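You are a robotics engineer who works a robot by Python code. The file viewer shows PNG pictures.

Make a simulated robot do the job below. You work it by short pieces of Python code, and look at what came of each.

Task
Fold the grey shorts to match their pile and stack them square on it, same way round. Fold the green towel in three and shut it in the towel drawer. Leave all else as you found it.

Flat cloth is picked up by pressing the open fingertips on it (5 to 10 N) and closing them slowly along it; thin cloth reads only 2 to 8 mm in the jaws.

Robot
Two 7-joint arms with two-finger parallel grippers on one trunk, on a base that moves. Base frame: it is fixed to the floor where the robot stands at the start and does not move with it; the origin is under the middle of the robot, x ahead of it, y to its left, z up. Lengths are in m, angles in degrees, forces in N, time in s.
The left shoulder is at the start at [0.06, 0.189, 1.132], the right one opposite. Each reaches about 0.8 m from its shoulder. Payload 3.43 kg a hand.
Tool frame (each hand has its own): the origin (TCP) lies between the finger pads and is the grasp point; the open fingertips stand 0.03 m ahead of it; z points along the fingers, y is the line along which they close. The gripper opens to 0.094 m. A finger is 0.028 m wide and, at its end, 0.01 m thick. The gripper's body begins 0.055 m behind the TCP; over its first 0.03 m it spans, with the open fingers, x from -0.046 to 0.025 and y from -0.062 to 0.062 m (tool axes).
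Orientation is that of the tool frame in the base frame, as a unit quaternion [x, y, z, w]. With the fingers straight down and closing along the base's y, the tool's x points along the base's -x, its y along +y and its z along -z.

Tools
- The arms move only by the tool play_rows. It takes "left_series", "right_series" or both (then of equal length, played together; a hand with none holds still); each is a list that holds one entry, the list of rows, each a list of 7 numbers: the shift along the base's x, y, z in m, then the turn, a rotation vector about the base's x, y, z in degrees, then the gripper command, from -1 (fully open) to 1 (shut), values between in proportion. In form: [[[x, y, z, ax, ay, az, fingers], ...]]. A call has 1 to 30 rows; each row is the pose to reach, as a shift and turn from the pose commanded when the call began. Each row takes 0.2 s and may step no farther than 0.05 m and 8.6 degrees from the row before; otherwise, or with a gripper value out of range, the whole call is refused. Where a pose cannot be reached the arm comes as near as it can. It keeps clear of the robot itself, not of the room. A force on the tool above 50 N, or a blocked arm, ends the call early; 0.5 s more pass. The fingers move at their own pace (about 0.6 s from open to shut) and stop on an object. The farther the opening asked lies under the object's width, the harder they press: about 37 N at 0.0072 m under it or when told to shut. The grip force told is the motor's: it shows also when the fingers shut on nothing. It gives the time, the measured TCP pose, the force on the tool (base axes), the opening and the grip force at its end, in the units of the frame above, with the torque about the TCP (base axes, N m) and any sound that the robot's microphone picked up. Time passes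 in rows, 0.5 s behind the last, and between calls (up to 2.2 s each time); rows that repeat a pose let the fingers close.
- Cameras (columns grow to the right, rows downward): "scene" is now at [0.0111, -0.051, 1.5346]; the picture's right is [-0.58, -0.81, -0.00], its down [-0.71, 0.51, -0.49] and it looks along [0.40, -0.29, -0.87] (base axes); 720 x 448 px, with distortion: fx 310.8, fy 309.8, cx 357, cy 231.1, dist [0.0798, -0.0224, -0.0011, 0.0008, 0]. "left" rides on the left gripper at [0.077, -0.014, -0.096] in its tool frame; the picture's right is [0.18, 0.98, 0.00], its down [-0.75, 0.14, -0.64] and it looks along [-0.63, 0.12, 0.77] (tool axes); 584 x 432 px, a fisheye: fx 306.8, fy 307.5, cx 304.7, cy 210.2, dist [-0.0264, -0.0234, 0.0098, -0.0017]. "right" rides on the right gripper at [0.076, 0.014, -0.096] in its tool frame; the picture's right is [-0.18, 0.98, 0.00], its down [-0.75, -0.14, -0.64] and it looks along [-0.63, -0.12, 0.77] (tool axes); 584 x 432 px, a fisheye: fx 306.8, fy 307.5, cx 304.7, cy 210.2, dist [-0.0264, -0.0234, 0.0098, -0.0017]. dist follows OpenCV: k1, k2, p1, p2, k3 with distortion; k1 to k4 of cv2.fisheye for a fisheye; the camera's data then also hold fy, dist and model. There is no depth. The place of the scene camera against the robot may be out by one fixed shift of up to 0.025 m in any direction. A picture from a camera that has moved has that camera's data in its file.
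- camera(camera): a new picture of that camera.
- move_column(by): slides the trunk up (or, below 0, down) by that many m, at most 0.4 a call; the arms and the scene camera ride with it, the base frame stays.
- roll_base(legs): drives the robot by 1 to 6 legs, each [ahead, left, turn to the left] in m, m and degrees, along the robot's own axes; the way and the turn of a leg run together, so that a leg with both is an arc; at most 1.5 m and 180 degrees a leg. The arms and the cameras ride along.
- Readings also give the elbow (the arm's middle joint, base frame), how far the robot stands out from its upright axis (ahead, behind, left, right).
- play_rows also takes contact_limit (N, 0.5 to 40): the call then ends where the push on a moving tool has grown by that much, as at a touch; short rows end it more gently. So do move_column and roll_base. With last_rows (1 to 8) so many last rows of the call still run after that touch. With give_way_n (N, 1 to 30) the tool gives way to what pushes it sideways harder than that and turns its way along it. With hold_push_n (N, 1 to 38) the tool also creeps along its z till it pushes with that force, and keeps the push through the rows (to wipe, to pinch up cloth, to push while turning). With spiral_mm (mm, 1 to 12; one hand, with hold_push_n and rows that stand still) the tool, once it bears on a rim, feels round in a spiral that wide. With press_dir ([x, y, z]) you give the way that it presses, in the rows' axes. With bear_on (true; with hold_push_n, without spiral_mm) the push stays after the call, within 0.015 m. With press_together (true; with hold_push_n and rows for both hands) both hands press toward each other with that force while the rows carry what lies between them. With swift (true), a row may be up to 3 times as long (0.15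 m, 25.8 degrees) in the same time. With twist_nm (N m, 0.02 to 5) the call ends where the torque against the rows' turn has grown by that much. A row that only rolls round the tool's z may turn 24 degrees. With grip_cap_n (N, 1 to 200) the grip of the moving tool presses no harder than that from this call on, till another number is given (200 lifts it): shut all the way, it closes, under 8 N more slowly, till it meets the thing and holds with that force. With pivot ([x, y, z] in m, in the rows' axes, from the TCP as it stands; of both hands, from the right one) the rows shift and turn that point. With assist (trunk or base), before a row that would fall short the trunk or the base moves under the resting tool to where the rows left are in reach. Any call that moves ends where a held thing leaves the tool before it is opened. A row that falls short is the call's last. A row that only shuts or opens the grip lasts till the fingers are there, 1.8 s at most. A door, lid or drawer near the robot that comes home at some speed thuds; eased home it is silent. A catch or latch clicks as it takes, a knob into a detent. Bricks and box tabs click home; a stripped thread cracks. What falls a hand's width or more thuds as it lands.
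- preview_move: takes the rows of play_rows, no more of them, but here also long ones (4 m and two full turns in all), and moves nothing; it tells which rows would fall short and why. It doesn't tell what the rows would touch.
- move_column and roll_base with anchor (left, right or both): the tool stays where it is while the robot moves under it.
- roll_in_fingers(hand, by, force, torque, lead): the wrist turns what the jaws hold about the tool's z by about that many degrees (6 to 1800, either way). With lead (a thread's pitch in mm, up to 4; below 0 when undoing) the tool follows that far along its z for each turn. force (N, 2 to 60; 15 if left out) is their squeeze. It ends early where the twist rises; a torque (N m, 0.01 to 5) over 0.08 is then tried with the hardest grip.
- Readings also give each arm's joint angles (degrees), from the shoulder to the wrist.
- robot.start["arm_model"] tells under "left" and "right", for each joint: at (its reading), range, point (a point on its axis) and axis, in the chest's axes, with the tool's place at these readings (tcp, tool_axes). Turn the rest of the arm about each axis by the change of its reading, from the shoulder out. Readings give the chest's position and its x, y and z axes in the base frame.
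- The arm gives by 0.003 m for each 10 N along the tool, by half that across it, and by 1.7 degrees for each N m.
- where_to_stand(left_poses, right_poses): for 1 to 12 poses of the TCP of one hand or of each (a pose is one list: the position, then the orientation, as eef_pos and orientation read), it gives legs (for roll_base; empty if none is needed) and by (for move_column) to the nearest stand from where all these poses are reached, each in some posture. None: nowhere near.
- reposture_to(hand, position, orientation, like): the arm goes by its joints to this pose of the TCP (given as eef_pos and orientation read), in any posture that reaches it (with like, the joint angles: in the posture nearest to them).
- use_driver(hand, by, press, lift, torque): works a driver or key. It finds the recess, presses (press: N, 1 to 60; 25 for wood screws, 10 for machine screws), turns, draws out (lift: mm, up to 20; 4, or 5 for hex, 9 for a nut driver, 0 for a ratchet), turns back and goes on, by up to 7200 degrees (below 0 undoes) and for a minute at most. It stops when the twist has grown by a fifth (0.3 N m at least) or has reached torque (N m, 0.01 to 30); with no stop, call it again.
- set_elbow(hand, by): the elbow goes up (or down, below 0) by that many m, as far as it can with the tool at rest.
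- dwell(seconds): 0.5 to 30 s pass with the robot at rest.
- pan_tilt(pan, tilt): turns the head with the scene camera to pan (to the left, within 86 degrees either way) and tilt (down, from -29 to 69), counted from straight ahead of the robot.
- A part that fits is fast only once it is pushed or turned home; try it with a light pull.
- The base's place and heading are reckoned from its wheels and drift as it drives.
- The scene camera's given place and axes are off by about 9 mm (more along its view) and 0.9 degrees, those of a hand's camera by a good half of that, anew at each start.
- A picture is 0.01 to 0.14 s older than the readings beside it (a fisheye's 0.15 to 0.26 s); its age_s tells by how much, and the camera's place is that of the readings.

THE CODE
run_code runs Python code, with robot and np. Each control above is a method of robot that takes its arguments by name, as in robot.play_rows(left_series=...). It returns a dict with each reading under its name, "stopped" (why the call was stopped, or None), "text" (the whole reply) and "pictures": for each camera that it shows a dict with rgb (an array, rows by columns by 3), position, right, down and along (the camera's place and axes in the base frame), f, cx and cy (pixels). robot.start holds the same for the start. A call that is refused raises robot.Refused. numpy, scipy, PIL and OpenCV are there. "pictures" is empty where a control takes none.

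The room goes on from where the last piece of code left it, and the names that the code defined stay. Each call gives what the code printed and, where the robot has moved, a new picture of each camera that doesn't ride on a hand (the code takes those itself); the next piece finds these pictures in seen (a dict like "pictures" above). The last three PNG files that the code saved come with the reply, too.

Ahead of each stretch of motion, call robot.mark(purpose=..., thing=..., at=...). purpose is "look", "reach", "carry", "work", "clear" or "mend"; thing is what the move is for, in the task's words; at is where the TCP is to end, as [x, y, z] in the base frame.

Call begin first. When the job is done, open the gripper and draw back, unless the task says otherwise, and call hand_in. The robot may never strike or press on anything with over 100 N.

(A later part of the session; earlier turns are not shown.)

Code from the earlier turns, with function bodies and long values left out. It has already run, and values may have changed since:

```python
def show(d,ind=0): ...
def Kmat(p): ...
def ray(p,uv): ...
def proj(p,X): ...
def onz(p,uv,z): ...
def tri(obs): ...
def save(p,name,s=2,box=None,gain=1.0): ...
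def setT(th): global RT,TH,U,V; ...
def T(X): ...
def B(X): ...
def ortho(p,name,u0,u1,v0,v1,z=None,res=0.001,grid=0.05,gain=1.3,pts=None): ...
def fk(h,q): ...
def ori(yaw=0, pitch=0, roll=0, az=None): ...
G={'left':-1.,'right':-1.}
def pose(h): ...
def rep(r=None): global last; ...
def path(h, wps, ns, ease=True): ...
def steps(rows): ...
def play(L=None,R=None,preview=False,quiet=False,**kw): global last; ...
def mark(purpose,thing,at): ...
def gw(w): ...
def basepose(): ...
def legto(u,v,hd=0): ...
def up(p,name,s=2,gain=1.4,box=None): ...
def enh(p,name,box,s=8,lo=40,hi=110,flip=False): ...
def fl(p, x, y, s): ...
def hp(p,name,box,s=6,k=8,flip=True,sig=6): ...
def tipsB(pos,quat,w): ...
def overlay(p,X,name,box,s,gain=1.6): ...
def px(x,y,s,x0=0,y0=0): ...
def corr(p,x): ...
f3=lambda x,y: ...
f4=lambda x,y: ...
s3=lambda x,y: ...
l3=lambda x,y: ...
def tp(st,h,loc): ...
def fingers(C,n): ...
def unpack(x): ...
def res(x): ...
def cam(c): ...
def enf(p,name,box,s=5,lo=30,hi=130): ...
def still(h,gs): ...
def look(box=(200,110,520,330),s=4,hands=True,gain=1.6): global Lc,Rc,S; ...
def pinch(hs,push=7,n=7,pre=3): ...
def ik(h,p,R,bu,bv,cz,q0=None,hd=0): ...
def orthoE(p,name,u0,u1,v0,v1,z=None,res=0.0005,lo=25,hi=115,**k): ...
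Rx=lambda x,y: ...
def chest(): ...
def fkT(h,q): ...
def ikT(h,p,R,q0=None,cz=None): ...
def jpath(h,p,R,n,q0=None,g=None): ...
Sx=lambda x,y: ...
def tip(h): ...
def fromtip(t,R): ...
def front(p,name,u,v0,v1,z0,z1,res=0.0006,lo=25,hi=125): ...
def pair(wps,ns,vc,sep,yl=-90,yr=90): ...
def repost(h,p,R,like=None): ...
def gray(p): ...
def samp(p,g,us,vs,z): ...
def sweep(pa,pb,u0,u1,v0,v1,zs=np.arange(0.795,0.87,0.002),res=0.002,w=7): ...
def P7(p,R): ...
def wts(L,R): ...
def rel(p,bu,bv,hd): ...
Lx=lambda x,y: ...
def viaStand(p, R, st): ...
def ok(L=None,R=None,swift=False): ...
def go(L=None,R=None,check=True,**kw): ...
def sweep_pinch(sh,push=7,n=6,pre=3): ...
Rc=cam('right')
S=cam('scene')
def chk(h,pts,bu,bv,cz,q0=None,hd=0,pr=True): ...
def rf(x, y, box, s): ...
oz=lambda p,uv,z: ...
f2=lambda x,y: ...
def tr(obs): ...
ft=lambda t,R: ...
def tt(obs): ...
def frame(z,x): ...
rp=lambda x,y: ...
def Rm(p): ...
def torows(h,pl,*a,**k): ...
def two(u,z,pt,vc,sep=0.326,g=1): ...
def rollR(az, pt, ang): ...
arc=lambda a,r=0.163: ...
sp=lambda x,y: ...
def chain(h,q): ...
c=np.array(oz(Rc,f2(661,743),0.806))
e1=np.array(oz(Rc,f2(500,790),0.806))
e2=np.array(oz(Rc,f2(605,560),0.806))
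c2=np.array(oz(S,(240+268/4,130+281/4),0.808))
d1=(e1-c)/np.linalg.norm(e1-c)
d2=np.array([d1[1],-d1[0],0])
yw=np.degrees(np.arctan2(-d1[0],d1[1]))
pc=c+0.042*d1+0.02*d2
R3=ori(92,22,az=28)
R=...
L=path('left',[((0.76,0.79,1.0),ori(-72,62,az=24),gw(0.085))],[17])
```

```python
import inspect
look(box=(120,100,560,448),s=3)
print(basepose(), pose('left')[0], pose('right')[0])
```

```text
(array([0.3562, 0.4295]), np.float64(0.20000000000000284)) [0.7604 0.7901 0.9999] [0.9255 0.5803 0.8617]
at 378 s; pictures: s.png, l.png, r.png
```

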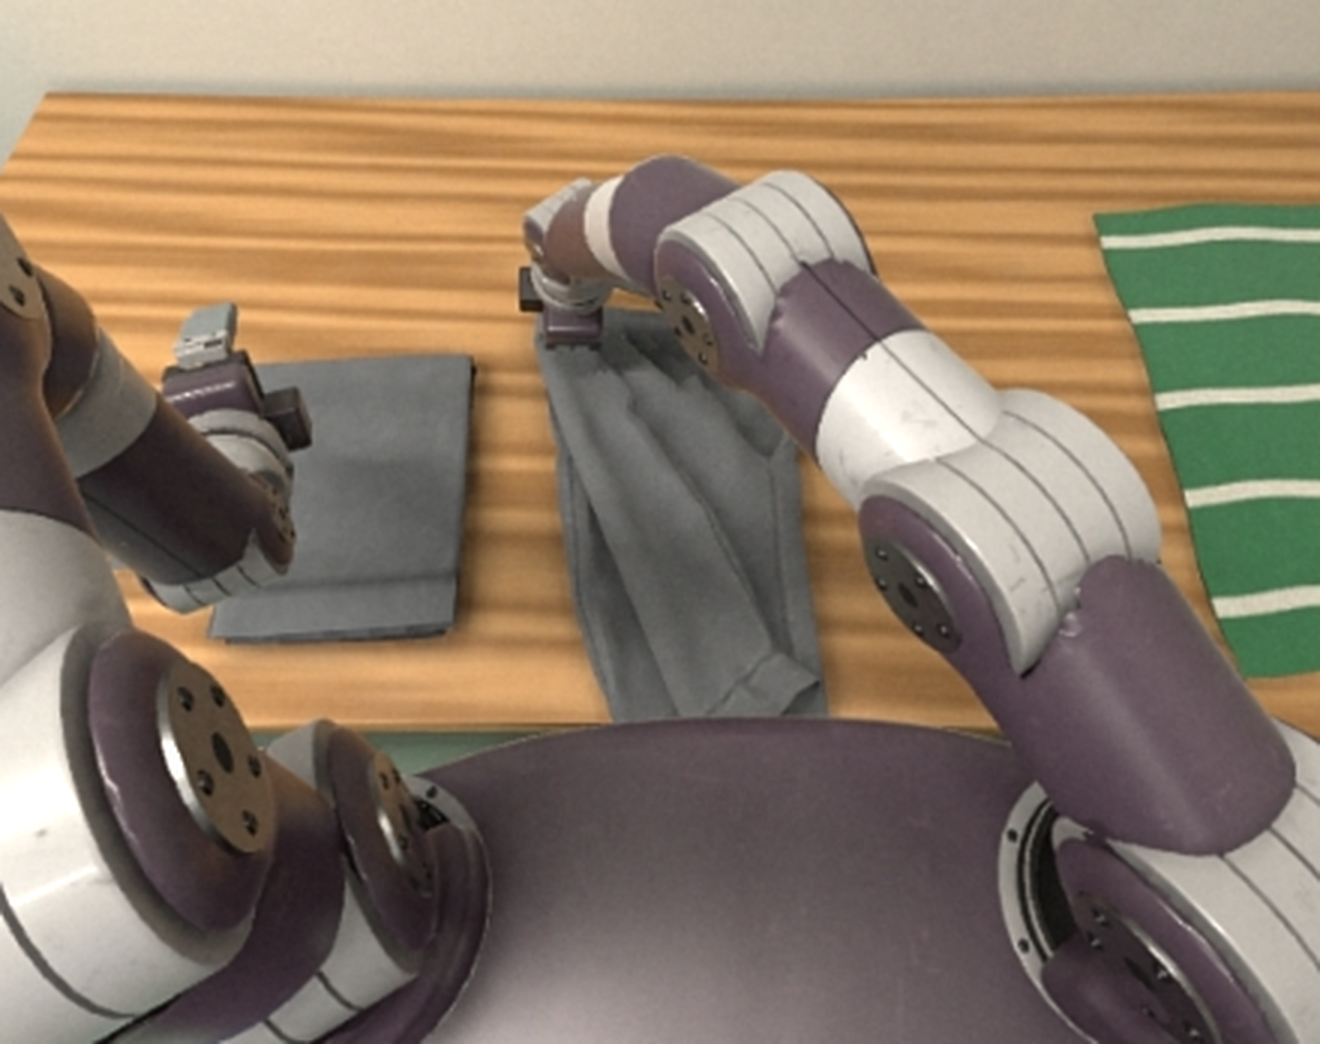

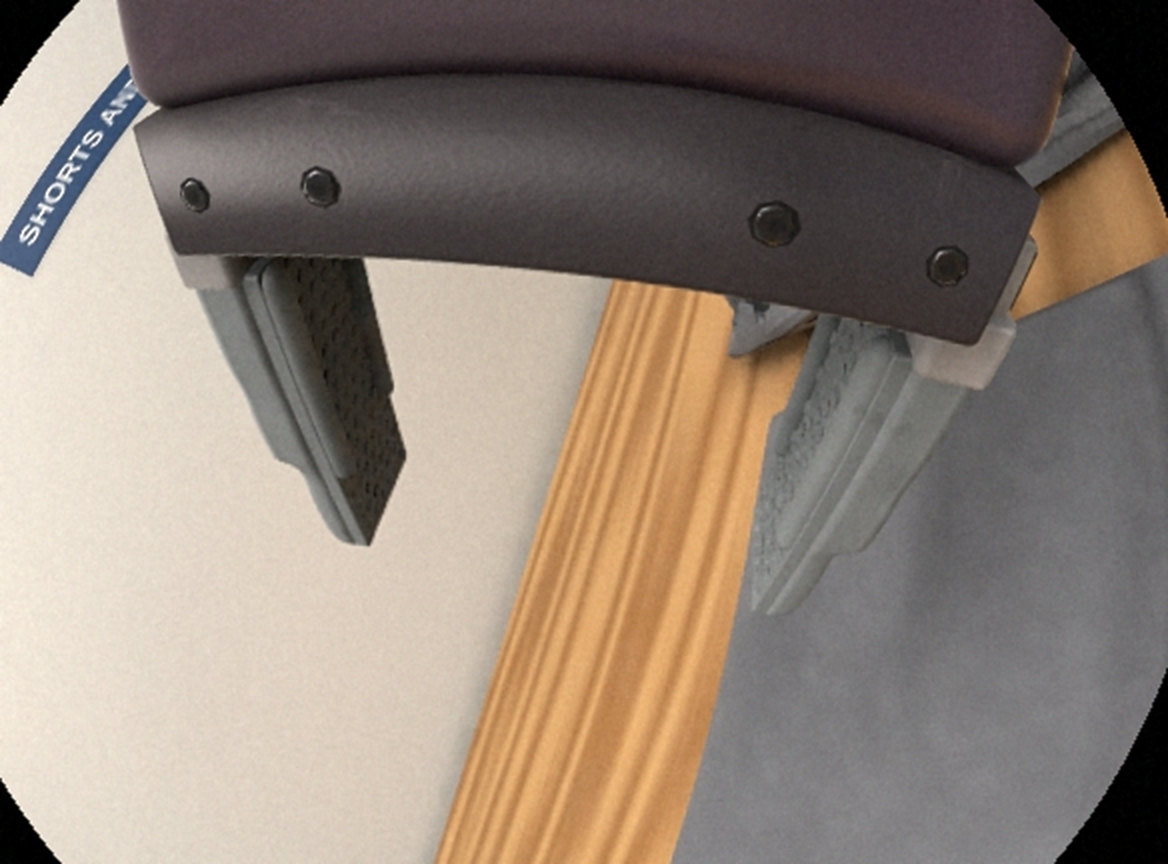

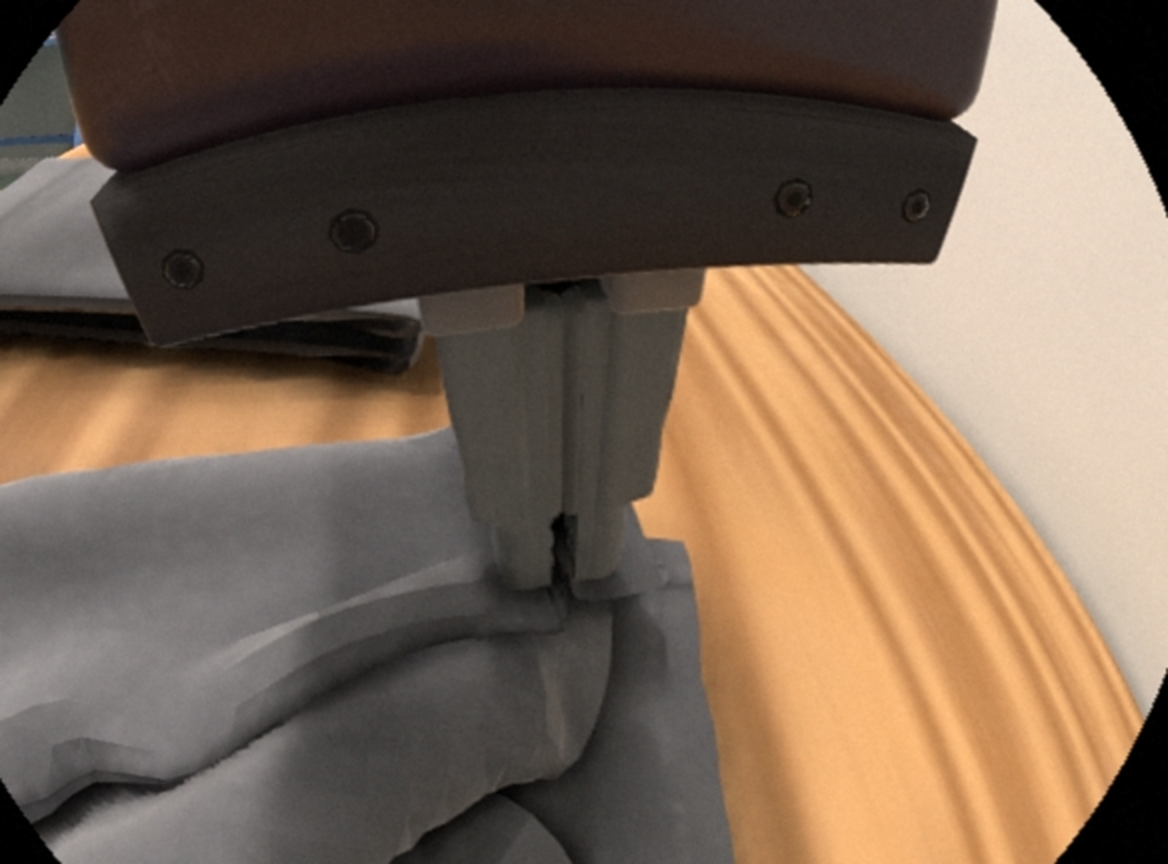

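```python
orthoE(S,'o.png',0.5,1.05,0.25,0.70,z=0.815,res=0.0005,lo=50,hi=130)
enh(S,'e.png',(290,190,410,350),7,50,130)
save(robot.start['pictures']['scene'],'st.png',2,None,1.2) if 'pictures' in robot.start else print(robot.start.keys())
```

```text
at 378 s; pictures: o.png, e.png, st.png
```

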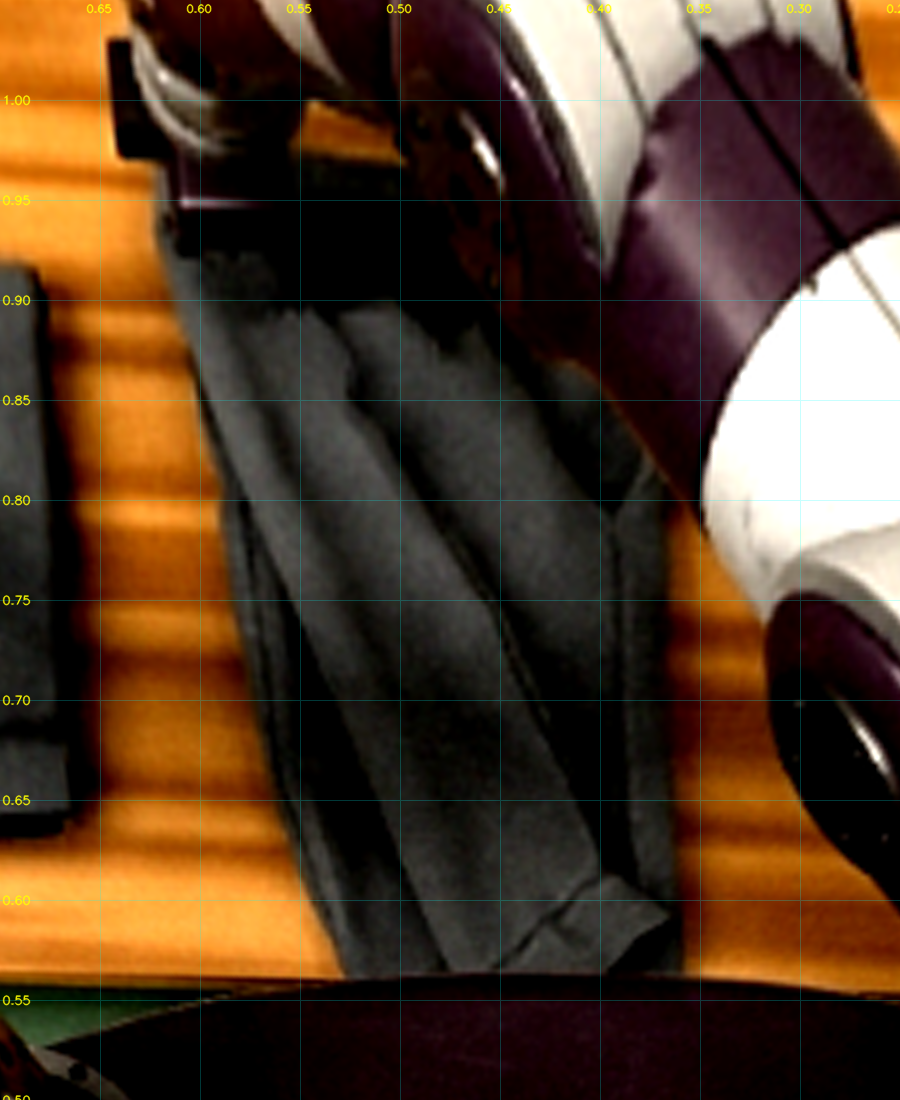

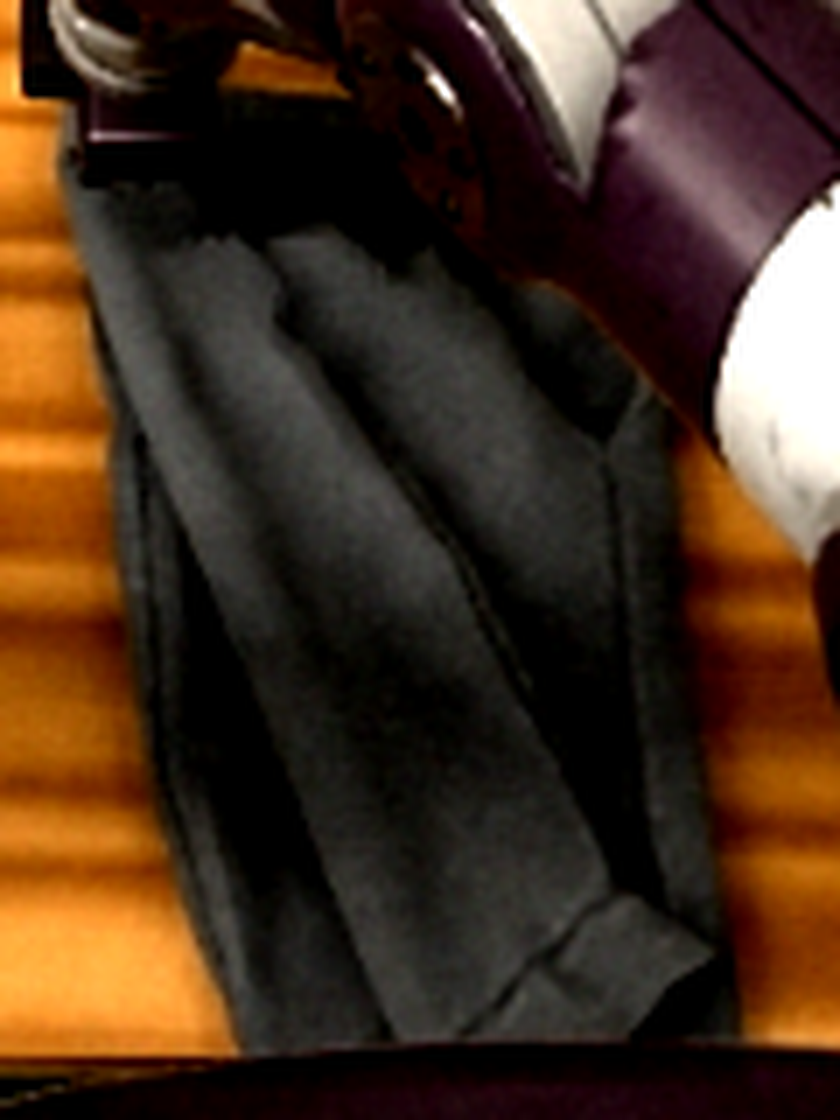

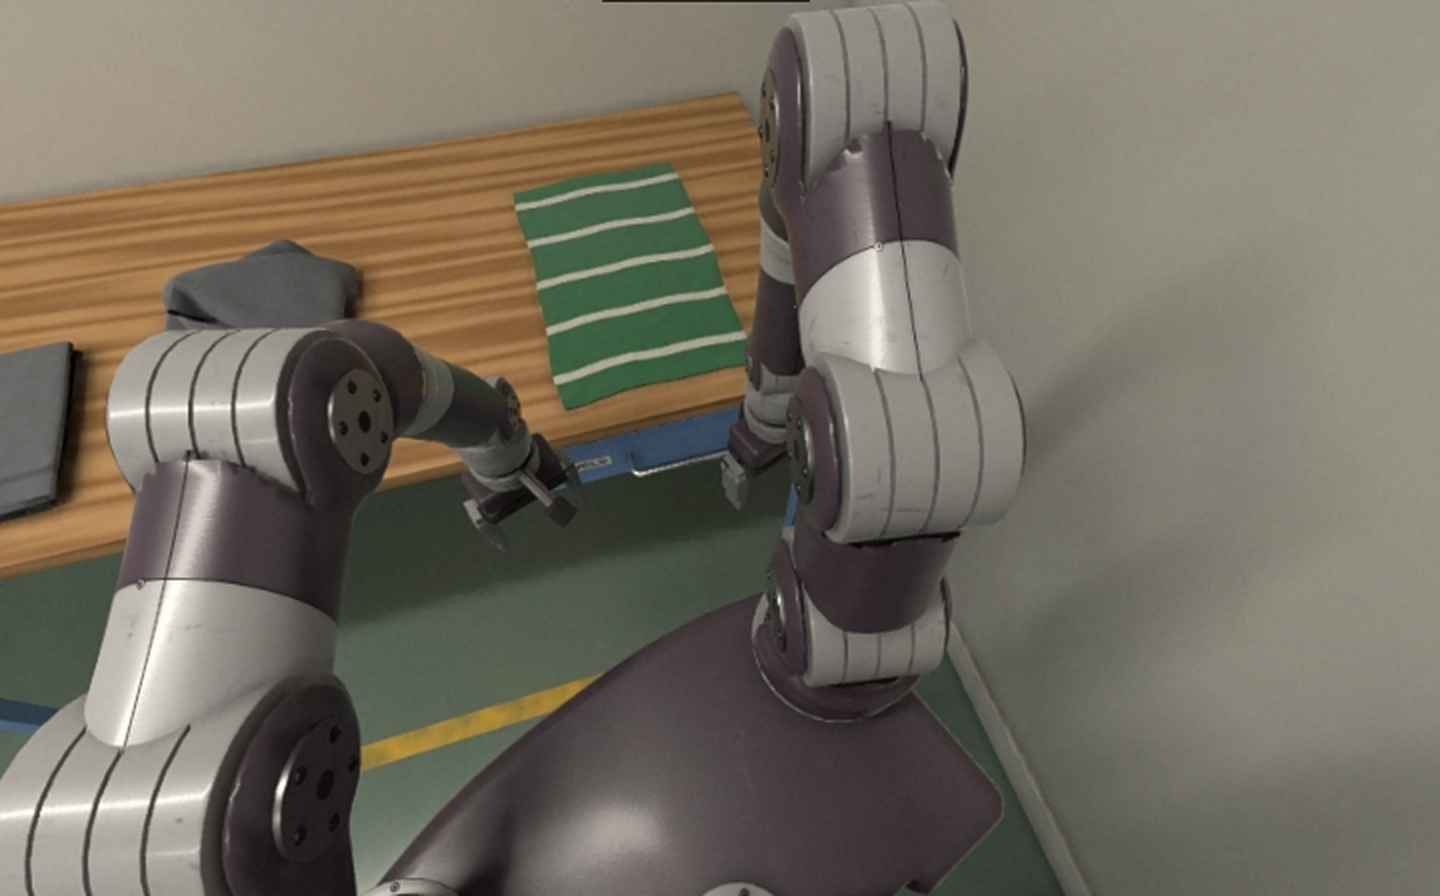

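```python
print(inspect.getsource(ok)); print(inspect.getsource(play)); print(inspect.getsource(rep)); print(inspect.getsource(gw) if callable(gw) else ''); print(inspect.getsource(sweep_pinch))
print(G)
for bu,cz in ((0.07,1.15),(0.07,1.2),(0.12,1.2)):
    print(bu,cz)
    chk('left',[((0.60,0.55,0.95),ori(-75,30,az=-20)),((0.62,0.425,0.84),ori(-68,0)),((0.62,0.425,0.84),ori(-68,12,az=-68)),((0.56,0.40,0.97),ori(-85,20,az=-60)),((0.53,0.53,0.85),ori(-90,55,az=-70))],bu,0.45,cz)
    chk('right',[((0.49,0.22,1.0),ori(90,60,az=0)),((0.535,0.36,0.745),ori(90,87,az=0))],bu,0.45,cz)
R=path('right',[(None,None,gw(0.04)),((0.915,0.57,0.93),ori(92,26,az=26),gw(0.05)),((0.80,0.25,1.0),ori(90,55,az=5),gw(0.07))],[2,3,10])
print(ok(None,R))
```

```text
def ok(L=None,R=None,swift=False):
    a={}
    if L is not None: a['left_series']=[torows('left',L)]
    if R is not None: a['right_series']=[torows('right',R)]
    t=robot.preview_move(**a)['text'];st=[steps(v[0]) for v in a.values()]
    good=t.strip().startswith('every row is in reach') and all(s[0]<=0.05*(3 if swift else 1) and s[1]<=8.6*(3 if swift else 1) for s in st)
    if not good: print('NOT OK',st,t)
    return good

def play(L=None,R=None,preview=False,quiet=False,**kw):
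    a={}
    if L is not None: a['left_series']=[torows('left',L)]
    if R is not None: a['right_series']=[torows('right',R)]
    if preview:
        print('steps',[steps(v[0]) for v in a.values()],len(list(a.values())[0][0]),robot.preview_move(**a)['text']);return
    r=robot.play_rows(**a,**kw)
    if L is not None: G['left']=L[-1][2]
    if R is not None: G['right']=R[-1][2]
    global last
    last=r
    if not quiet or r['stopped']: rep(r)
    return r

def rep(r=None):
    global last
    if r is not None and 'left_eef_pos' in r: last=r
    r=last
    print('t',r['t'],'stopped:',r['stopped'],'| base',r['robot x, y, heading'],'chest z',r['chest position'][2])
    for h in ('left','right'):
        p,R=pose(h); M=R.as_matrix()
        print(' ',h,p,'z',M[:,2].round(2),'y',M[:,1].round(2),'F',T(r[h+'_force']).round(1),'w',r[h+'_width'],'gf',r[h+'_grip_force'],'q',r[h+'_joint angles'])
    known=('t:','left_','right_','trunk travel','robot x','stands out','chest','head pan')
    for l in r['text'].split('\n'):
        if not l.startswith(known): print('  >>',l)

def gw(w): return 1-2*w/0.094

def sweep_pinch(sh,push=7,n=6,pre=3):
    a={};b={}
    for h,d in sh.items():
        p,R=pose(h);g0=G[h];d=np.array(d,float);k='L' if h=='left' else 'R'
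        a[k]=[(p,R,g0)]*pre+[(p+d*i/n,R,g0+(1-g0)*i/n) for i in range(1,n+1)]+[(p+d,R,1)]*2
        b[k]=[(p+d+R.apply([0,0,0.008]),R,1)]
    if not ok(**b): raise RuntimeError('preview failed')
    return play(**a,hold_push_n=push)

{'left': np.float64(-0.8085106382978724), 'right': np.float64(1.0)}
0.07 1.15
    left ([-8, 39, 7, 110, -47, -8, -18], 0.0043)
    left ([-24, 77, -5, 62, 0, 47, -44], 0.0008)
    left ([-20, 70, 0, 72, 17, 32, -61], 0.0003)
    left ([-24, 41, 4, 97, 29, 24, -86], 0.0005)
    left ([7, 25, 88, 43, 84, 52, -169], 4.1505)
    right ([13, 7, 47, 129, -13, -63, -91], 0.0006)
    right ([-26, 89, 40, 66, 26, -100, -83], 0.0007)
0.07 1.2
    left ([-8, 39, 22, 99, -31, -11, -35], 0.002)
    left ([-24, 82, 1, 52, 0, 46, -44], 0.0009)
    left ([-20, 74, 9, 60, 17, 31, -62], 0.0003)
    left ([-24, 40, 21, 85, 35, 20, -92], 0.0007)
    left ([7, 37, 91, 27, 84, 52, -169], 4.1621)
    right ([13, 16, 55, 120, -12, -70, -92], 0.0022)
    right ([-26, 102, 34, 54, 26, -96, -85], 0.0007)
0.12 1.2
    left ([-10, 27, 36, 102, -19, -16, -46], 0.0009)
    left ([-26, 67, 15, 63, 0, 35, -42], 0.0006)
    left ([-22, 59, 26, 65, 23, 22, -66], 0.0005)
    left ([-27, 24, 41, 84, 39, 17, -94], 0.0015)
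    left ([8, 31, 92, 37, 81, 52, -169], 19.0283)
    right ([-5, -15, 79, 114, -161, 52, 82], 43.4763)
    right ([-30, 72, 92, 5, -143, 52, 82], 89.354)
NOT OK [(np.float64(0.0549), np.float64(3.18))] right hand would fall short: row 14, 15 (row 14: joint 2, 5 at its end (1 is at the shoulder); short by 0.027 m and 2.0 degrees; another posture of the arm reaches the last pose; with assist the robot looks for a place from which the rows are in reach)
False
at 378 s; pictures: scene
```

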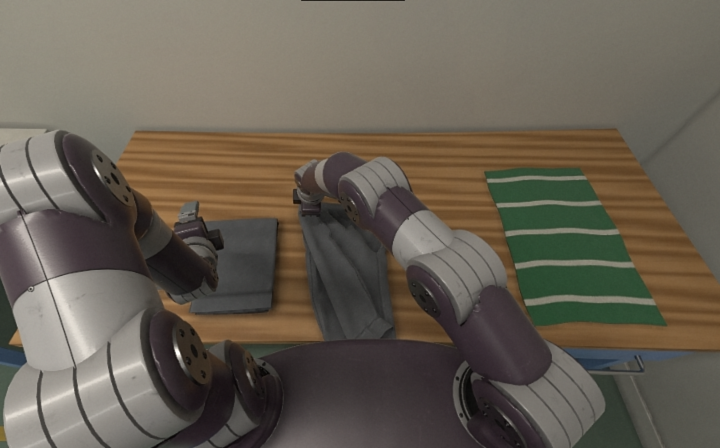

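```python
mark('clear','grey shorts',(0.89,0.30,0.96))
R=path('right',[(None,None,gw(0.04)),((0.92,0.57,0.92),ori(92,22,az=26),gw(0.05)),((0.89,0.30,0.96),ori(100,12,az=8),gw(0.06))],[2,3,9])
go(None,R)
look(box=(200,130,520,400),s=3,hands=False)
orthoE(S,'o.png',0.5,1.05,0.25,0.70,z=0.815,res=0.0005,lo=50,hi=130)
```

```text
t 382.0 stopped: None | base [0.4746, 0.2934, -18.4] chest z 1.1488
  left [0.7603 0.789  1.0002] z [ 0.8   0.36 -0.47] y [0.47 0.1  0.88] F [-0.3  0.4  1.1] w 0.0853 gf 0.1 q [27.9, -2.0, 59.1, 118.9, -4.2, -57.8, -95.4]
  right [0.89   0.2995 0.9603] z [ 0.21  0.03 -0.98] y [-0.96 -0.17 -0.21] F [ 0.2 -0.2  0.1] w 0.0585 gf 0.0 q [-6.3, 33.2, 19.4, 88.7, 1.4, 26.6, -94.6]
  >> right joints allow a turn about the tool's z of: [260.0, -80.0]
  >> stops so far: 1
at 382 s; pictures: scene, s.png, o.png
```

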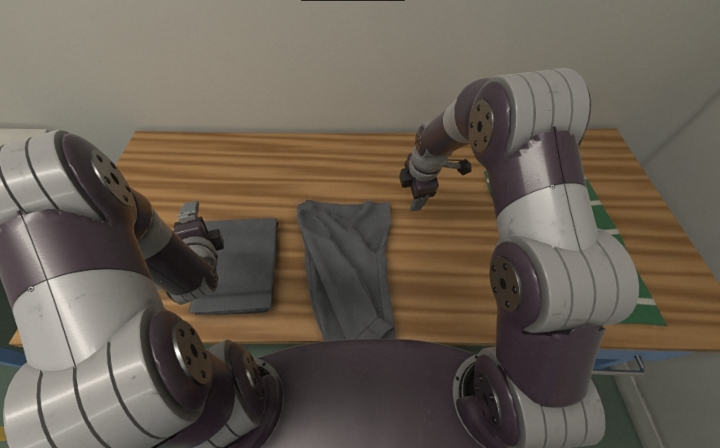

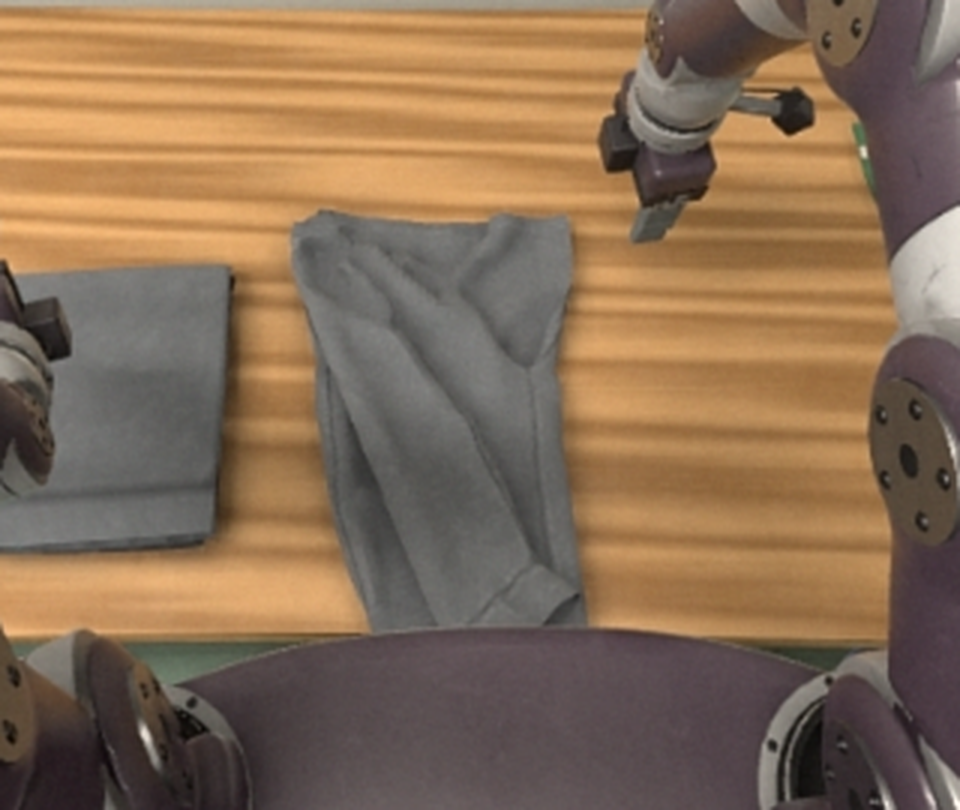

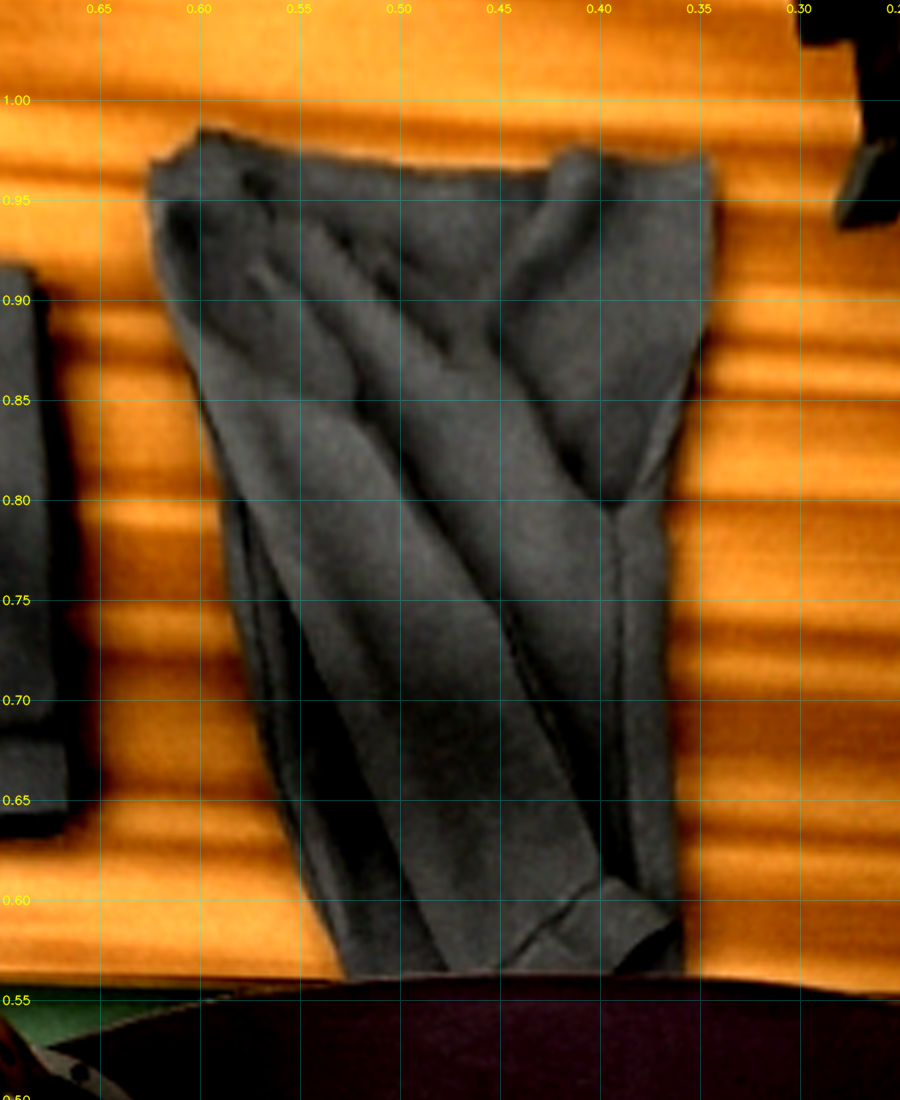

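```python
S0=S
mark('reach','grey shorts',(0.65,0.30,0.96))
rep(robot.roll_base(legs=[legto(0.12,0.43,0)]))
print(basepose())
look(box=(220,90,500,340),s=4)
```

```text
t 383.9 stopped: None | base [0.2543, 0.3696, -18.6] chest z 1.1489
  left [0.527  0.7888 0.999 ] z [ 0.81  0.36 -0.47] y [0.47 0.1  0.88] F [-0.1  0.5  0.6] w 0.0853 gf 0.1 q [27.8, -1.9, 59.0, 118.8, -4.1, -57.8, -95.5]
  right [0.6543 0.2983 0.959 ] z [ 0.2   0.03 -0.98] y [-0.97 -0.16 -0.21] F [ 0.3 -0.4 -0.2] w 0.0585 gf 0.0 q [-6.4, 33.4, 19.3, 88.5, 0.9, 26.8, -94.0]
  >> stops so far: 1
(array([0.1231, 0.4314]), np.float64(0.0))
at 384 s; pictures: scene, s.png, l.png, r.png
```

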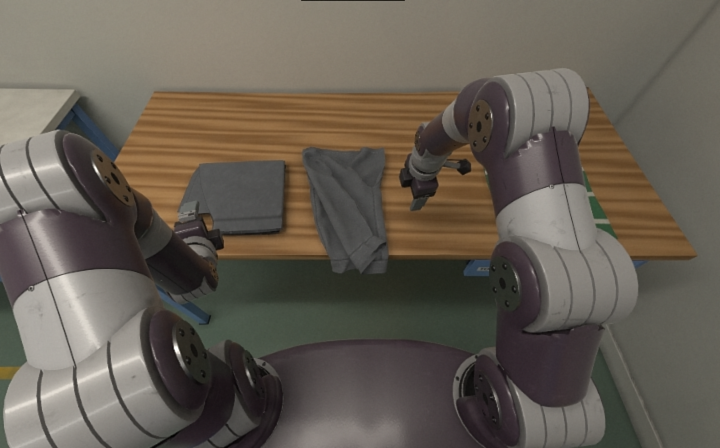

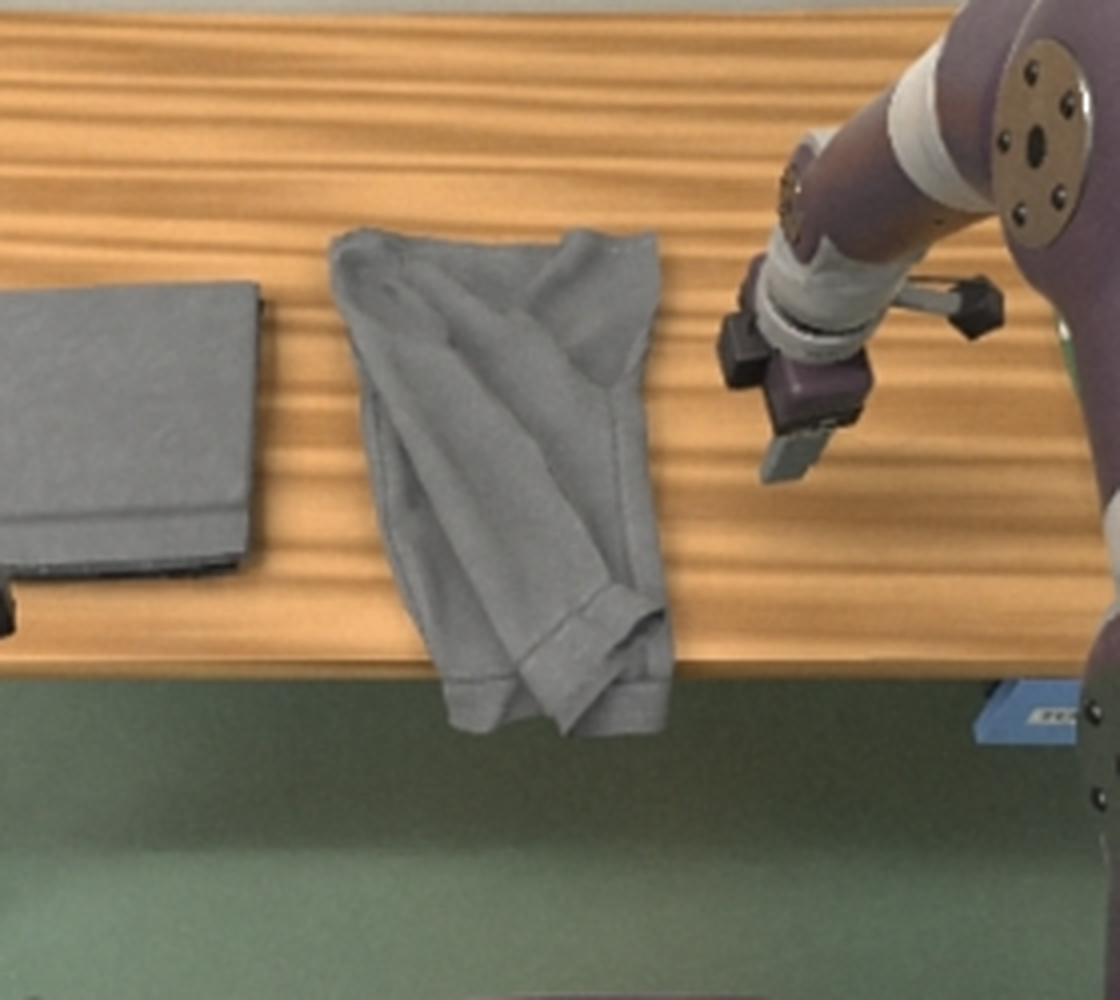

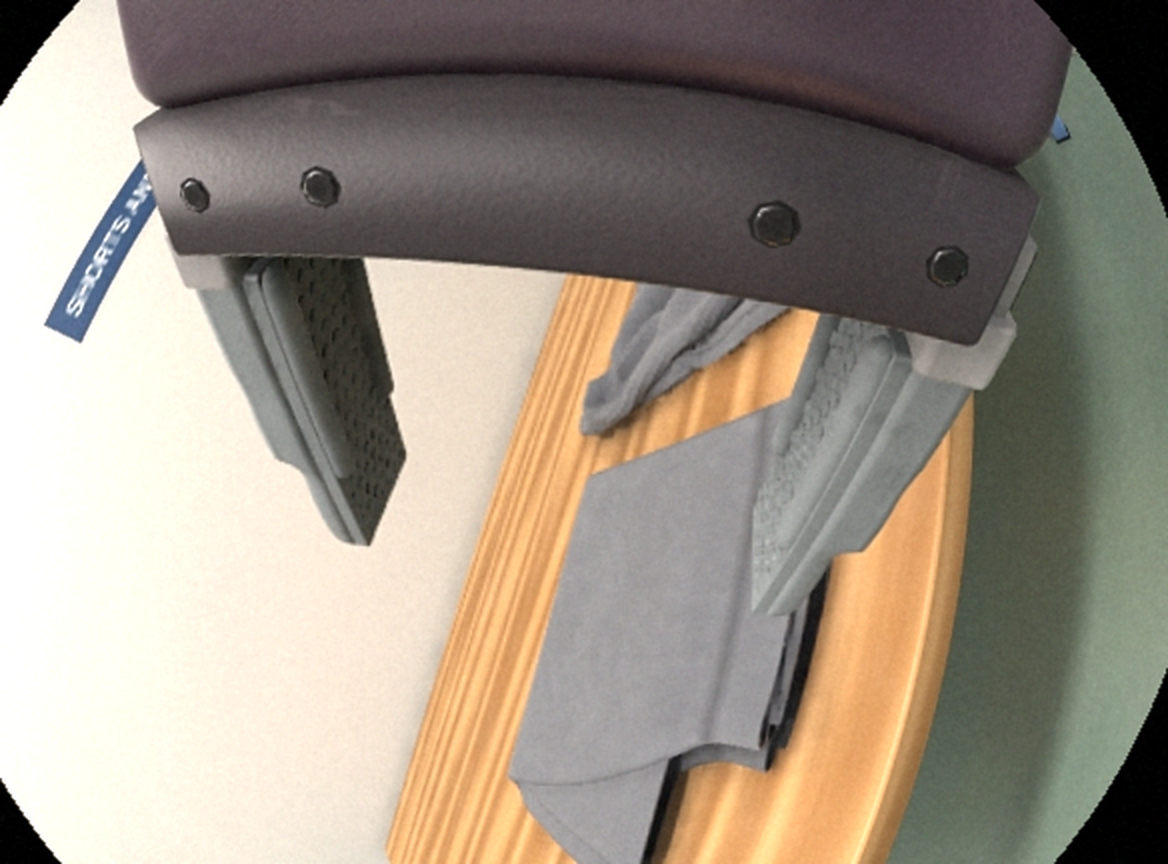

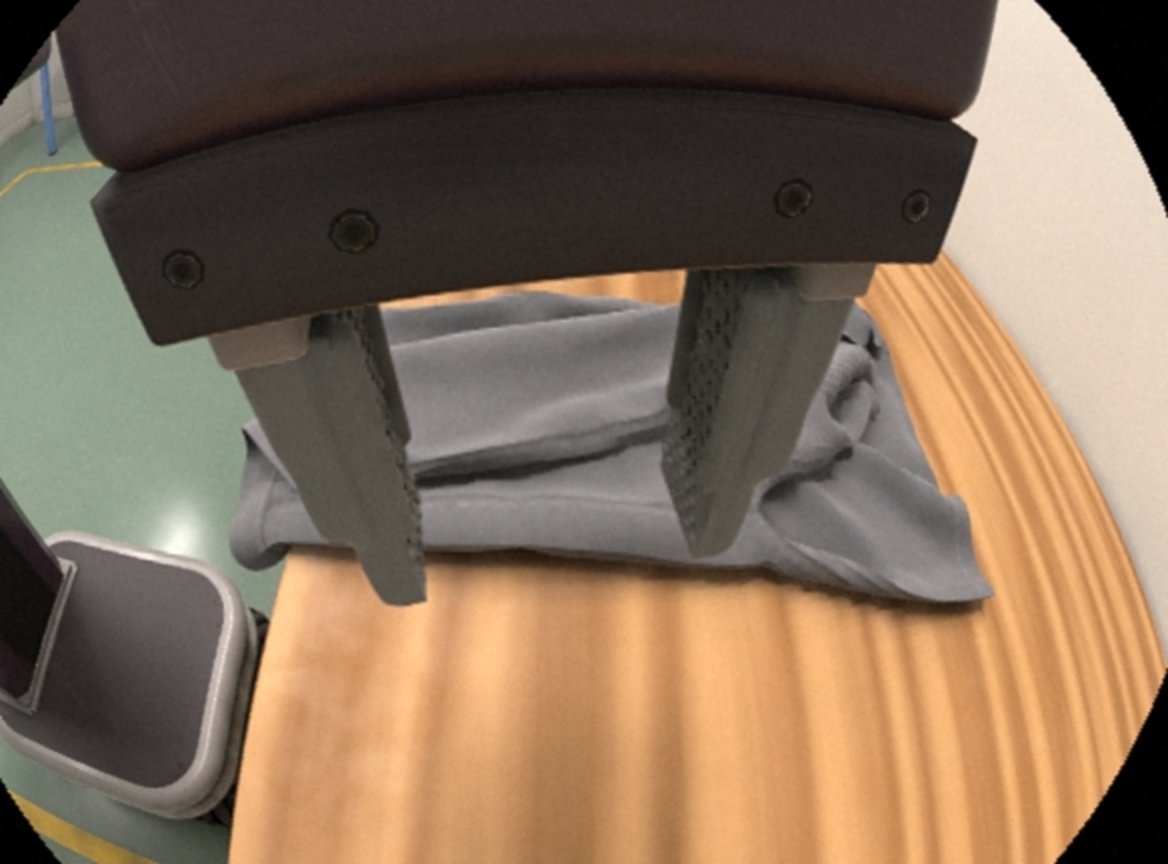

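```python
enh(S,'e.png',(325,215,400,285),14,60,170)
enh(S0,'e0.png',(330,295,405,345),14,50,130)
orthoE(S,'o.png',0.47,0.75,0.30,0.60,z=0.825,res=0.0003,lo=60,hi=170)
```

```text
at 384 s; pictures: e.png, e0.png, o.png
```

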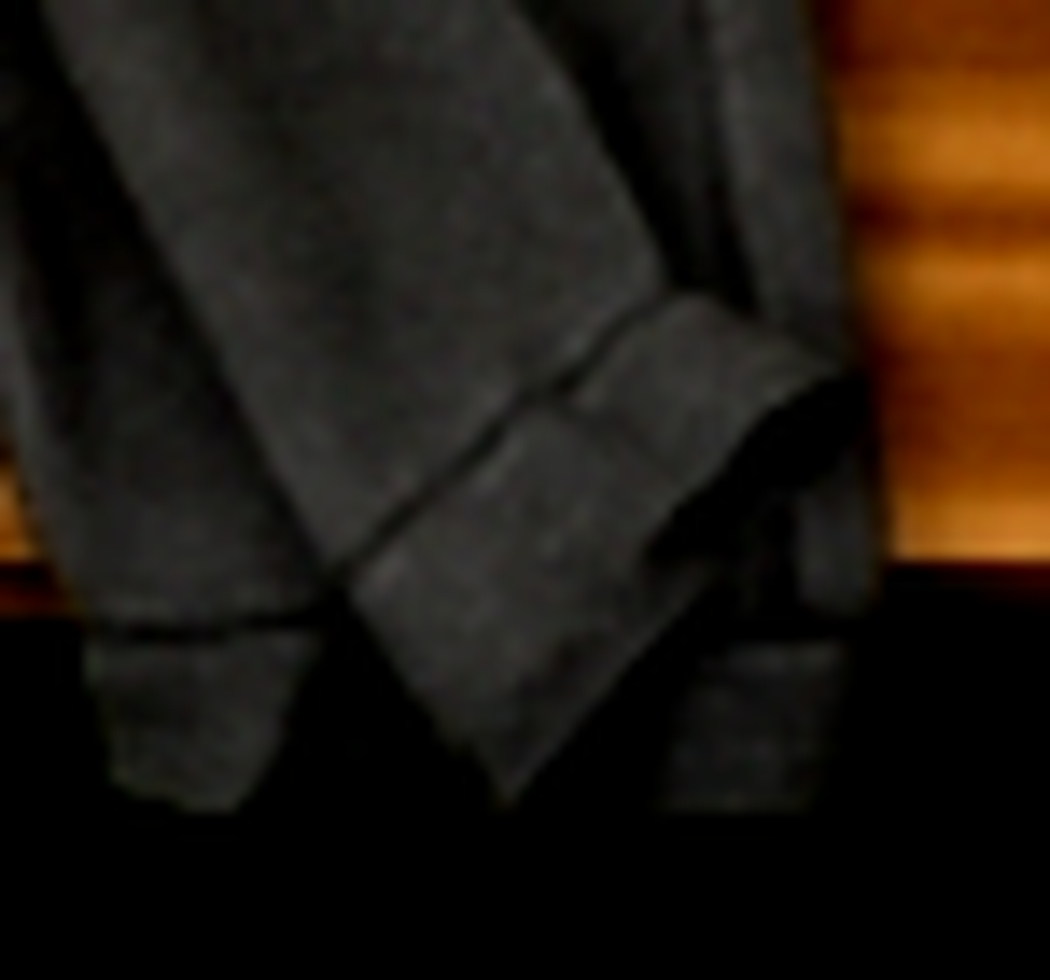

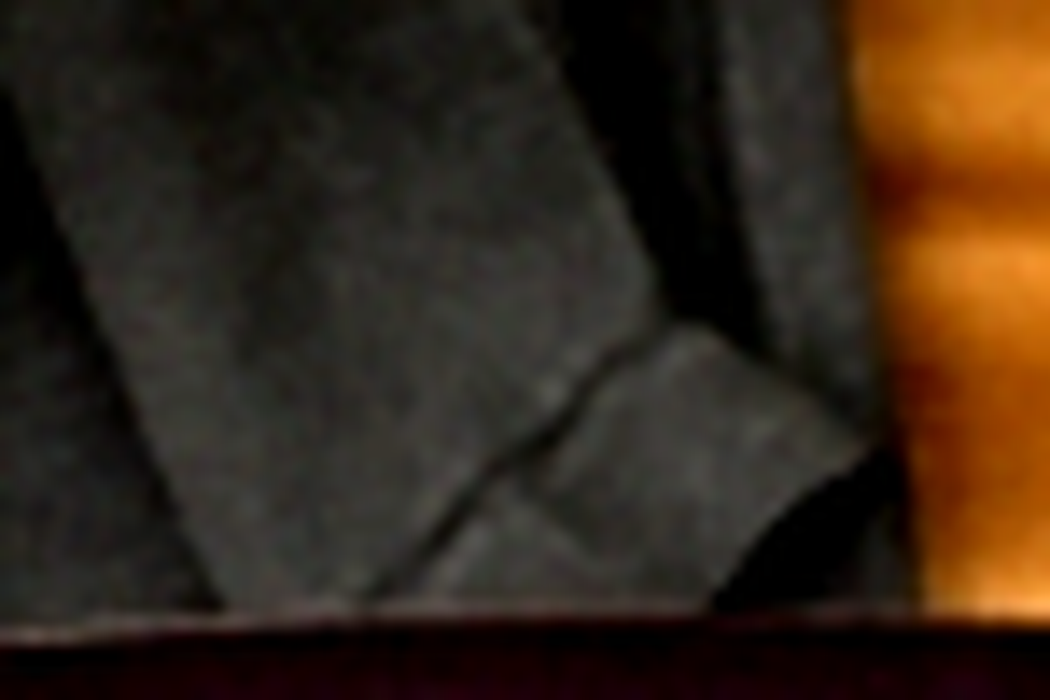

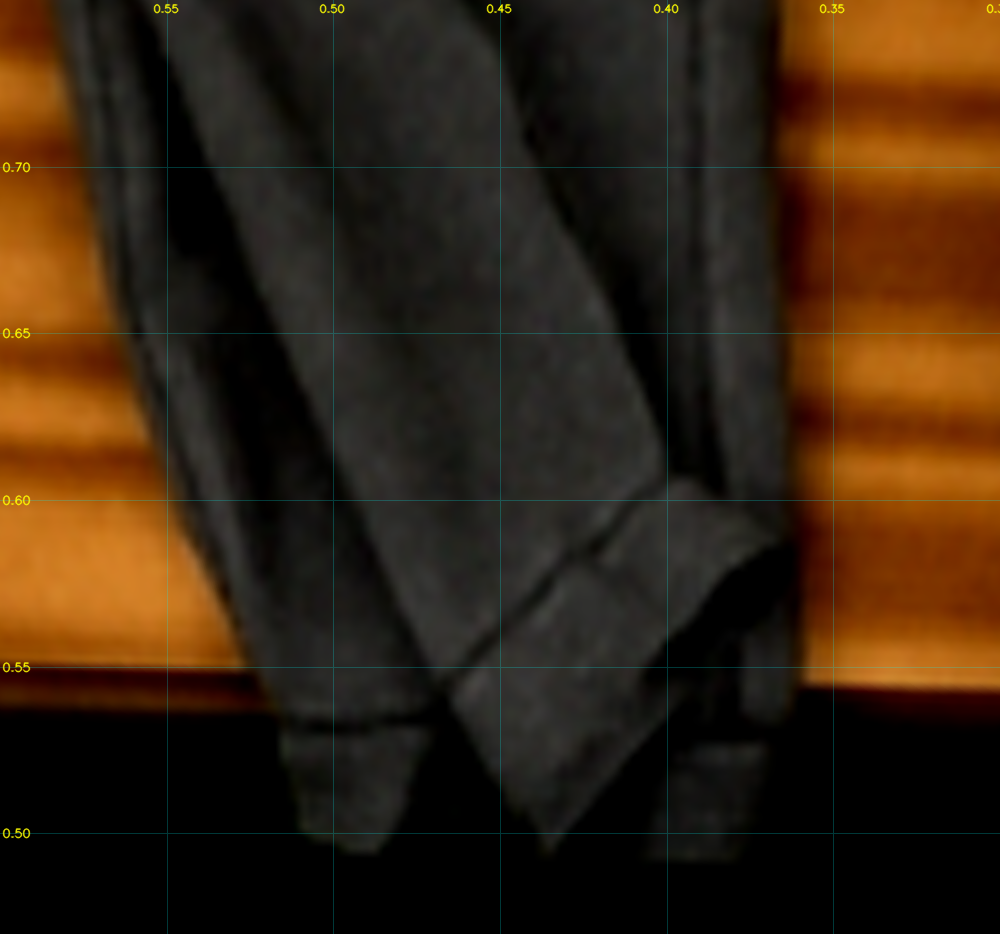

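```python
a=lambda x,y:(325+x/14-0.5,215+y/14-0.5); b=lambda x,y:(330+x/14-0.5,295+y/14-0.5)
for n,p,q in (('corner',a(848,368),b(875,440)),('band in',a(685,290),b(690,322)),('notch',a(560,400),b(530,480)),('edge',a(660,275),b(655,280))):
    print(n,tt([(S,p),(S0,q)]))
enh(Rc,'r.png',(330,100,500,260),6,40,170,flip=True)
```

```text
corner (array([0.589, 0.365, 0.825]), [0.0001, 0.0001])
band in (array([0.61 , 0.396, 0.821]), [0.0008, 0.0008])
notch (array([0.583, 0.423, 0.824]), [0.0004, 0.0004])
edge (array([0.622, 0.4  , 0.809]), [0.0004, 0.0004])
at 384 s; pictures: r.png
```

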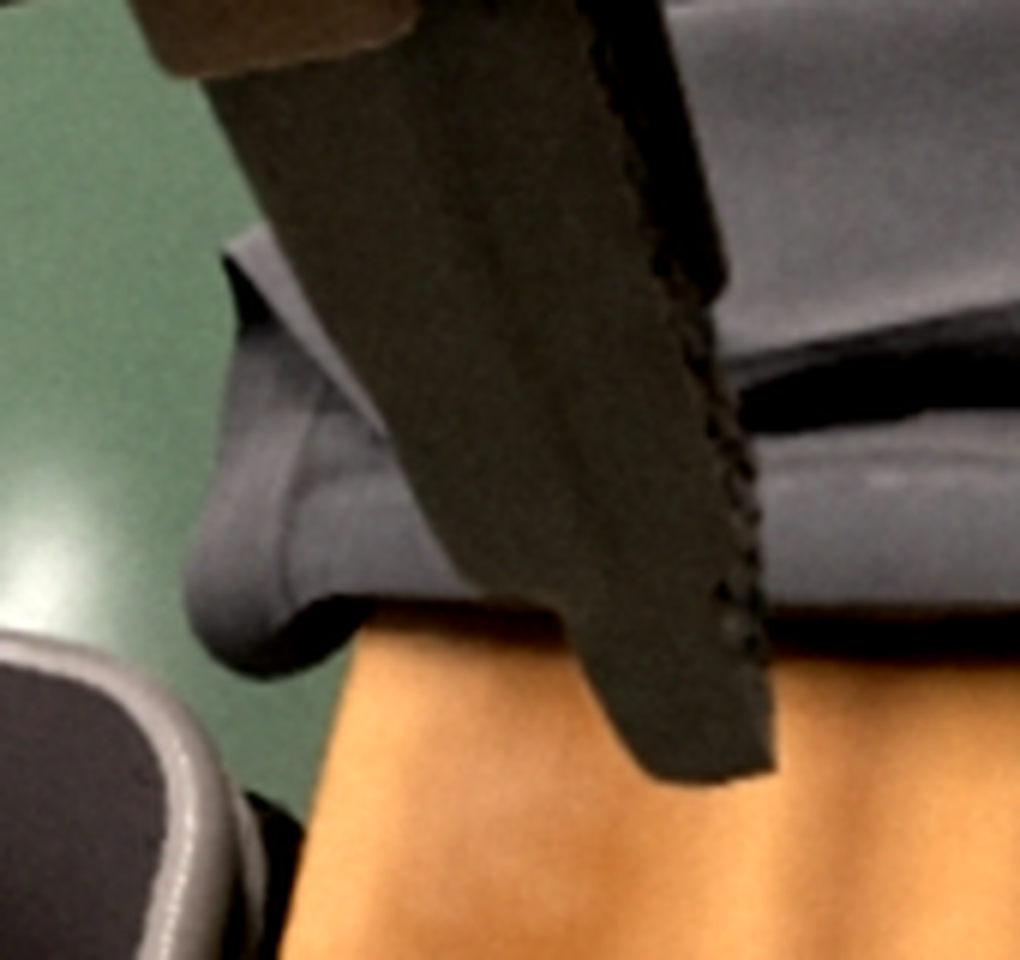

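```python
Rp=ori(128,0)
mark('mend','grey shorts',(0.607,0.412,0.845))
R=path('right',[((0.615,0.395,0.90),ori(124,2,az=8),gw(0.058)),((0.607,0.412,0.866),Rp,gw(0.058))],[4,2])
go(None,R)
look(box=(280,170,460,310),s=6)
```

```text
t 385.7 stopped: None | base [0.2543, 0.3695, -18.6] chest z 1.149
  left [0.5247 0.789  0.9998] z [ 0.81  0.36 -0.47] y [0.47 0.1  0.88] F [-0.7  0.5  0.7] w 0.0853 gf 0.1 q [27.9, -2.0, 59.1, 119.0, -4.1, -57.9, -95.4]
  right [0.6045 0.4123 0.8672] z [-0.  0. -1.] y [-0.79 -0.62  0.  ] F [-0.  -0.2 -0.1] w 0.0585 gf 0.2 q [-21.7, 48.4, 19.7, 79.1, 0.1, 32.9, -106.6]
  >> right joints allow a turn about the tool's z of: [280.0, -60.0]
  >> stops so far: 1
at 386 s; pictures: scene, s.png, l.png, r.png
```

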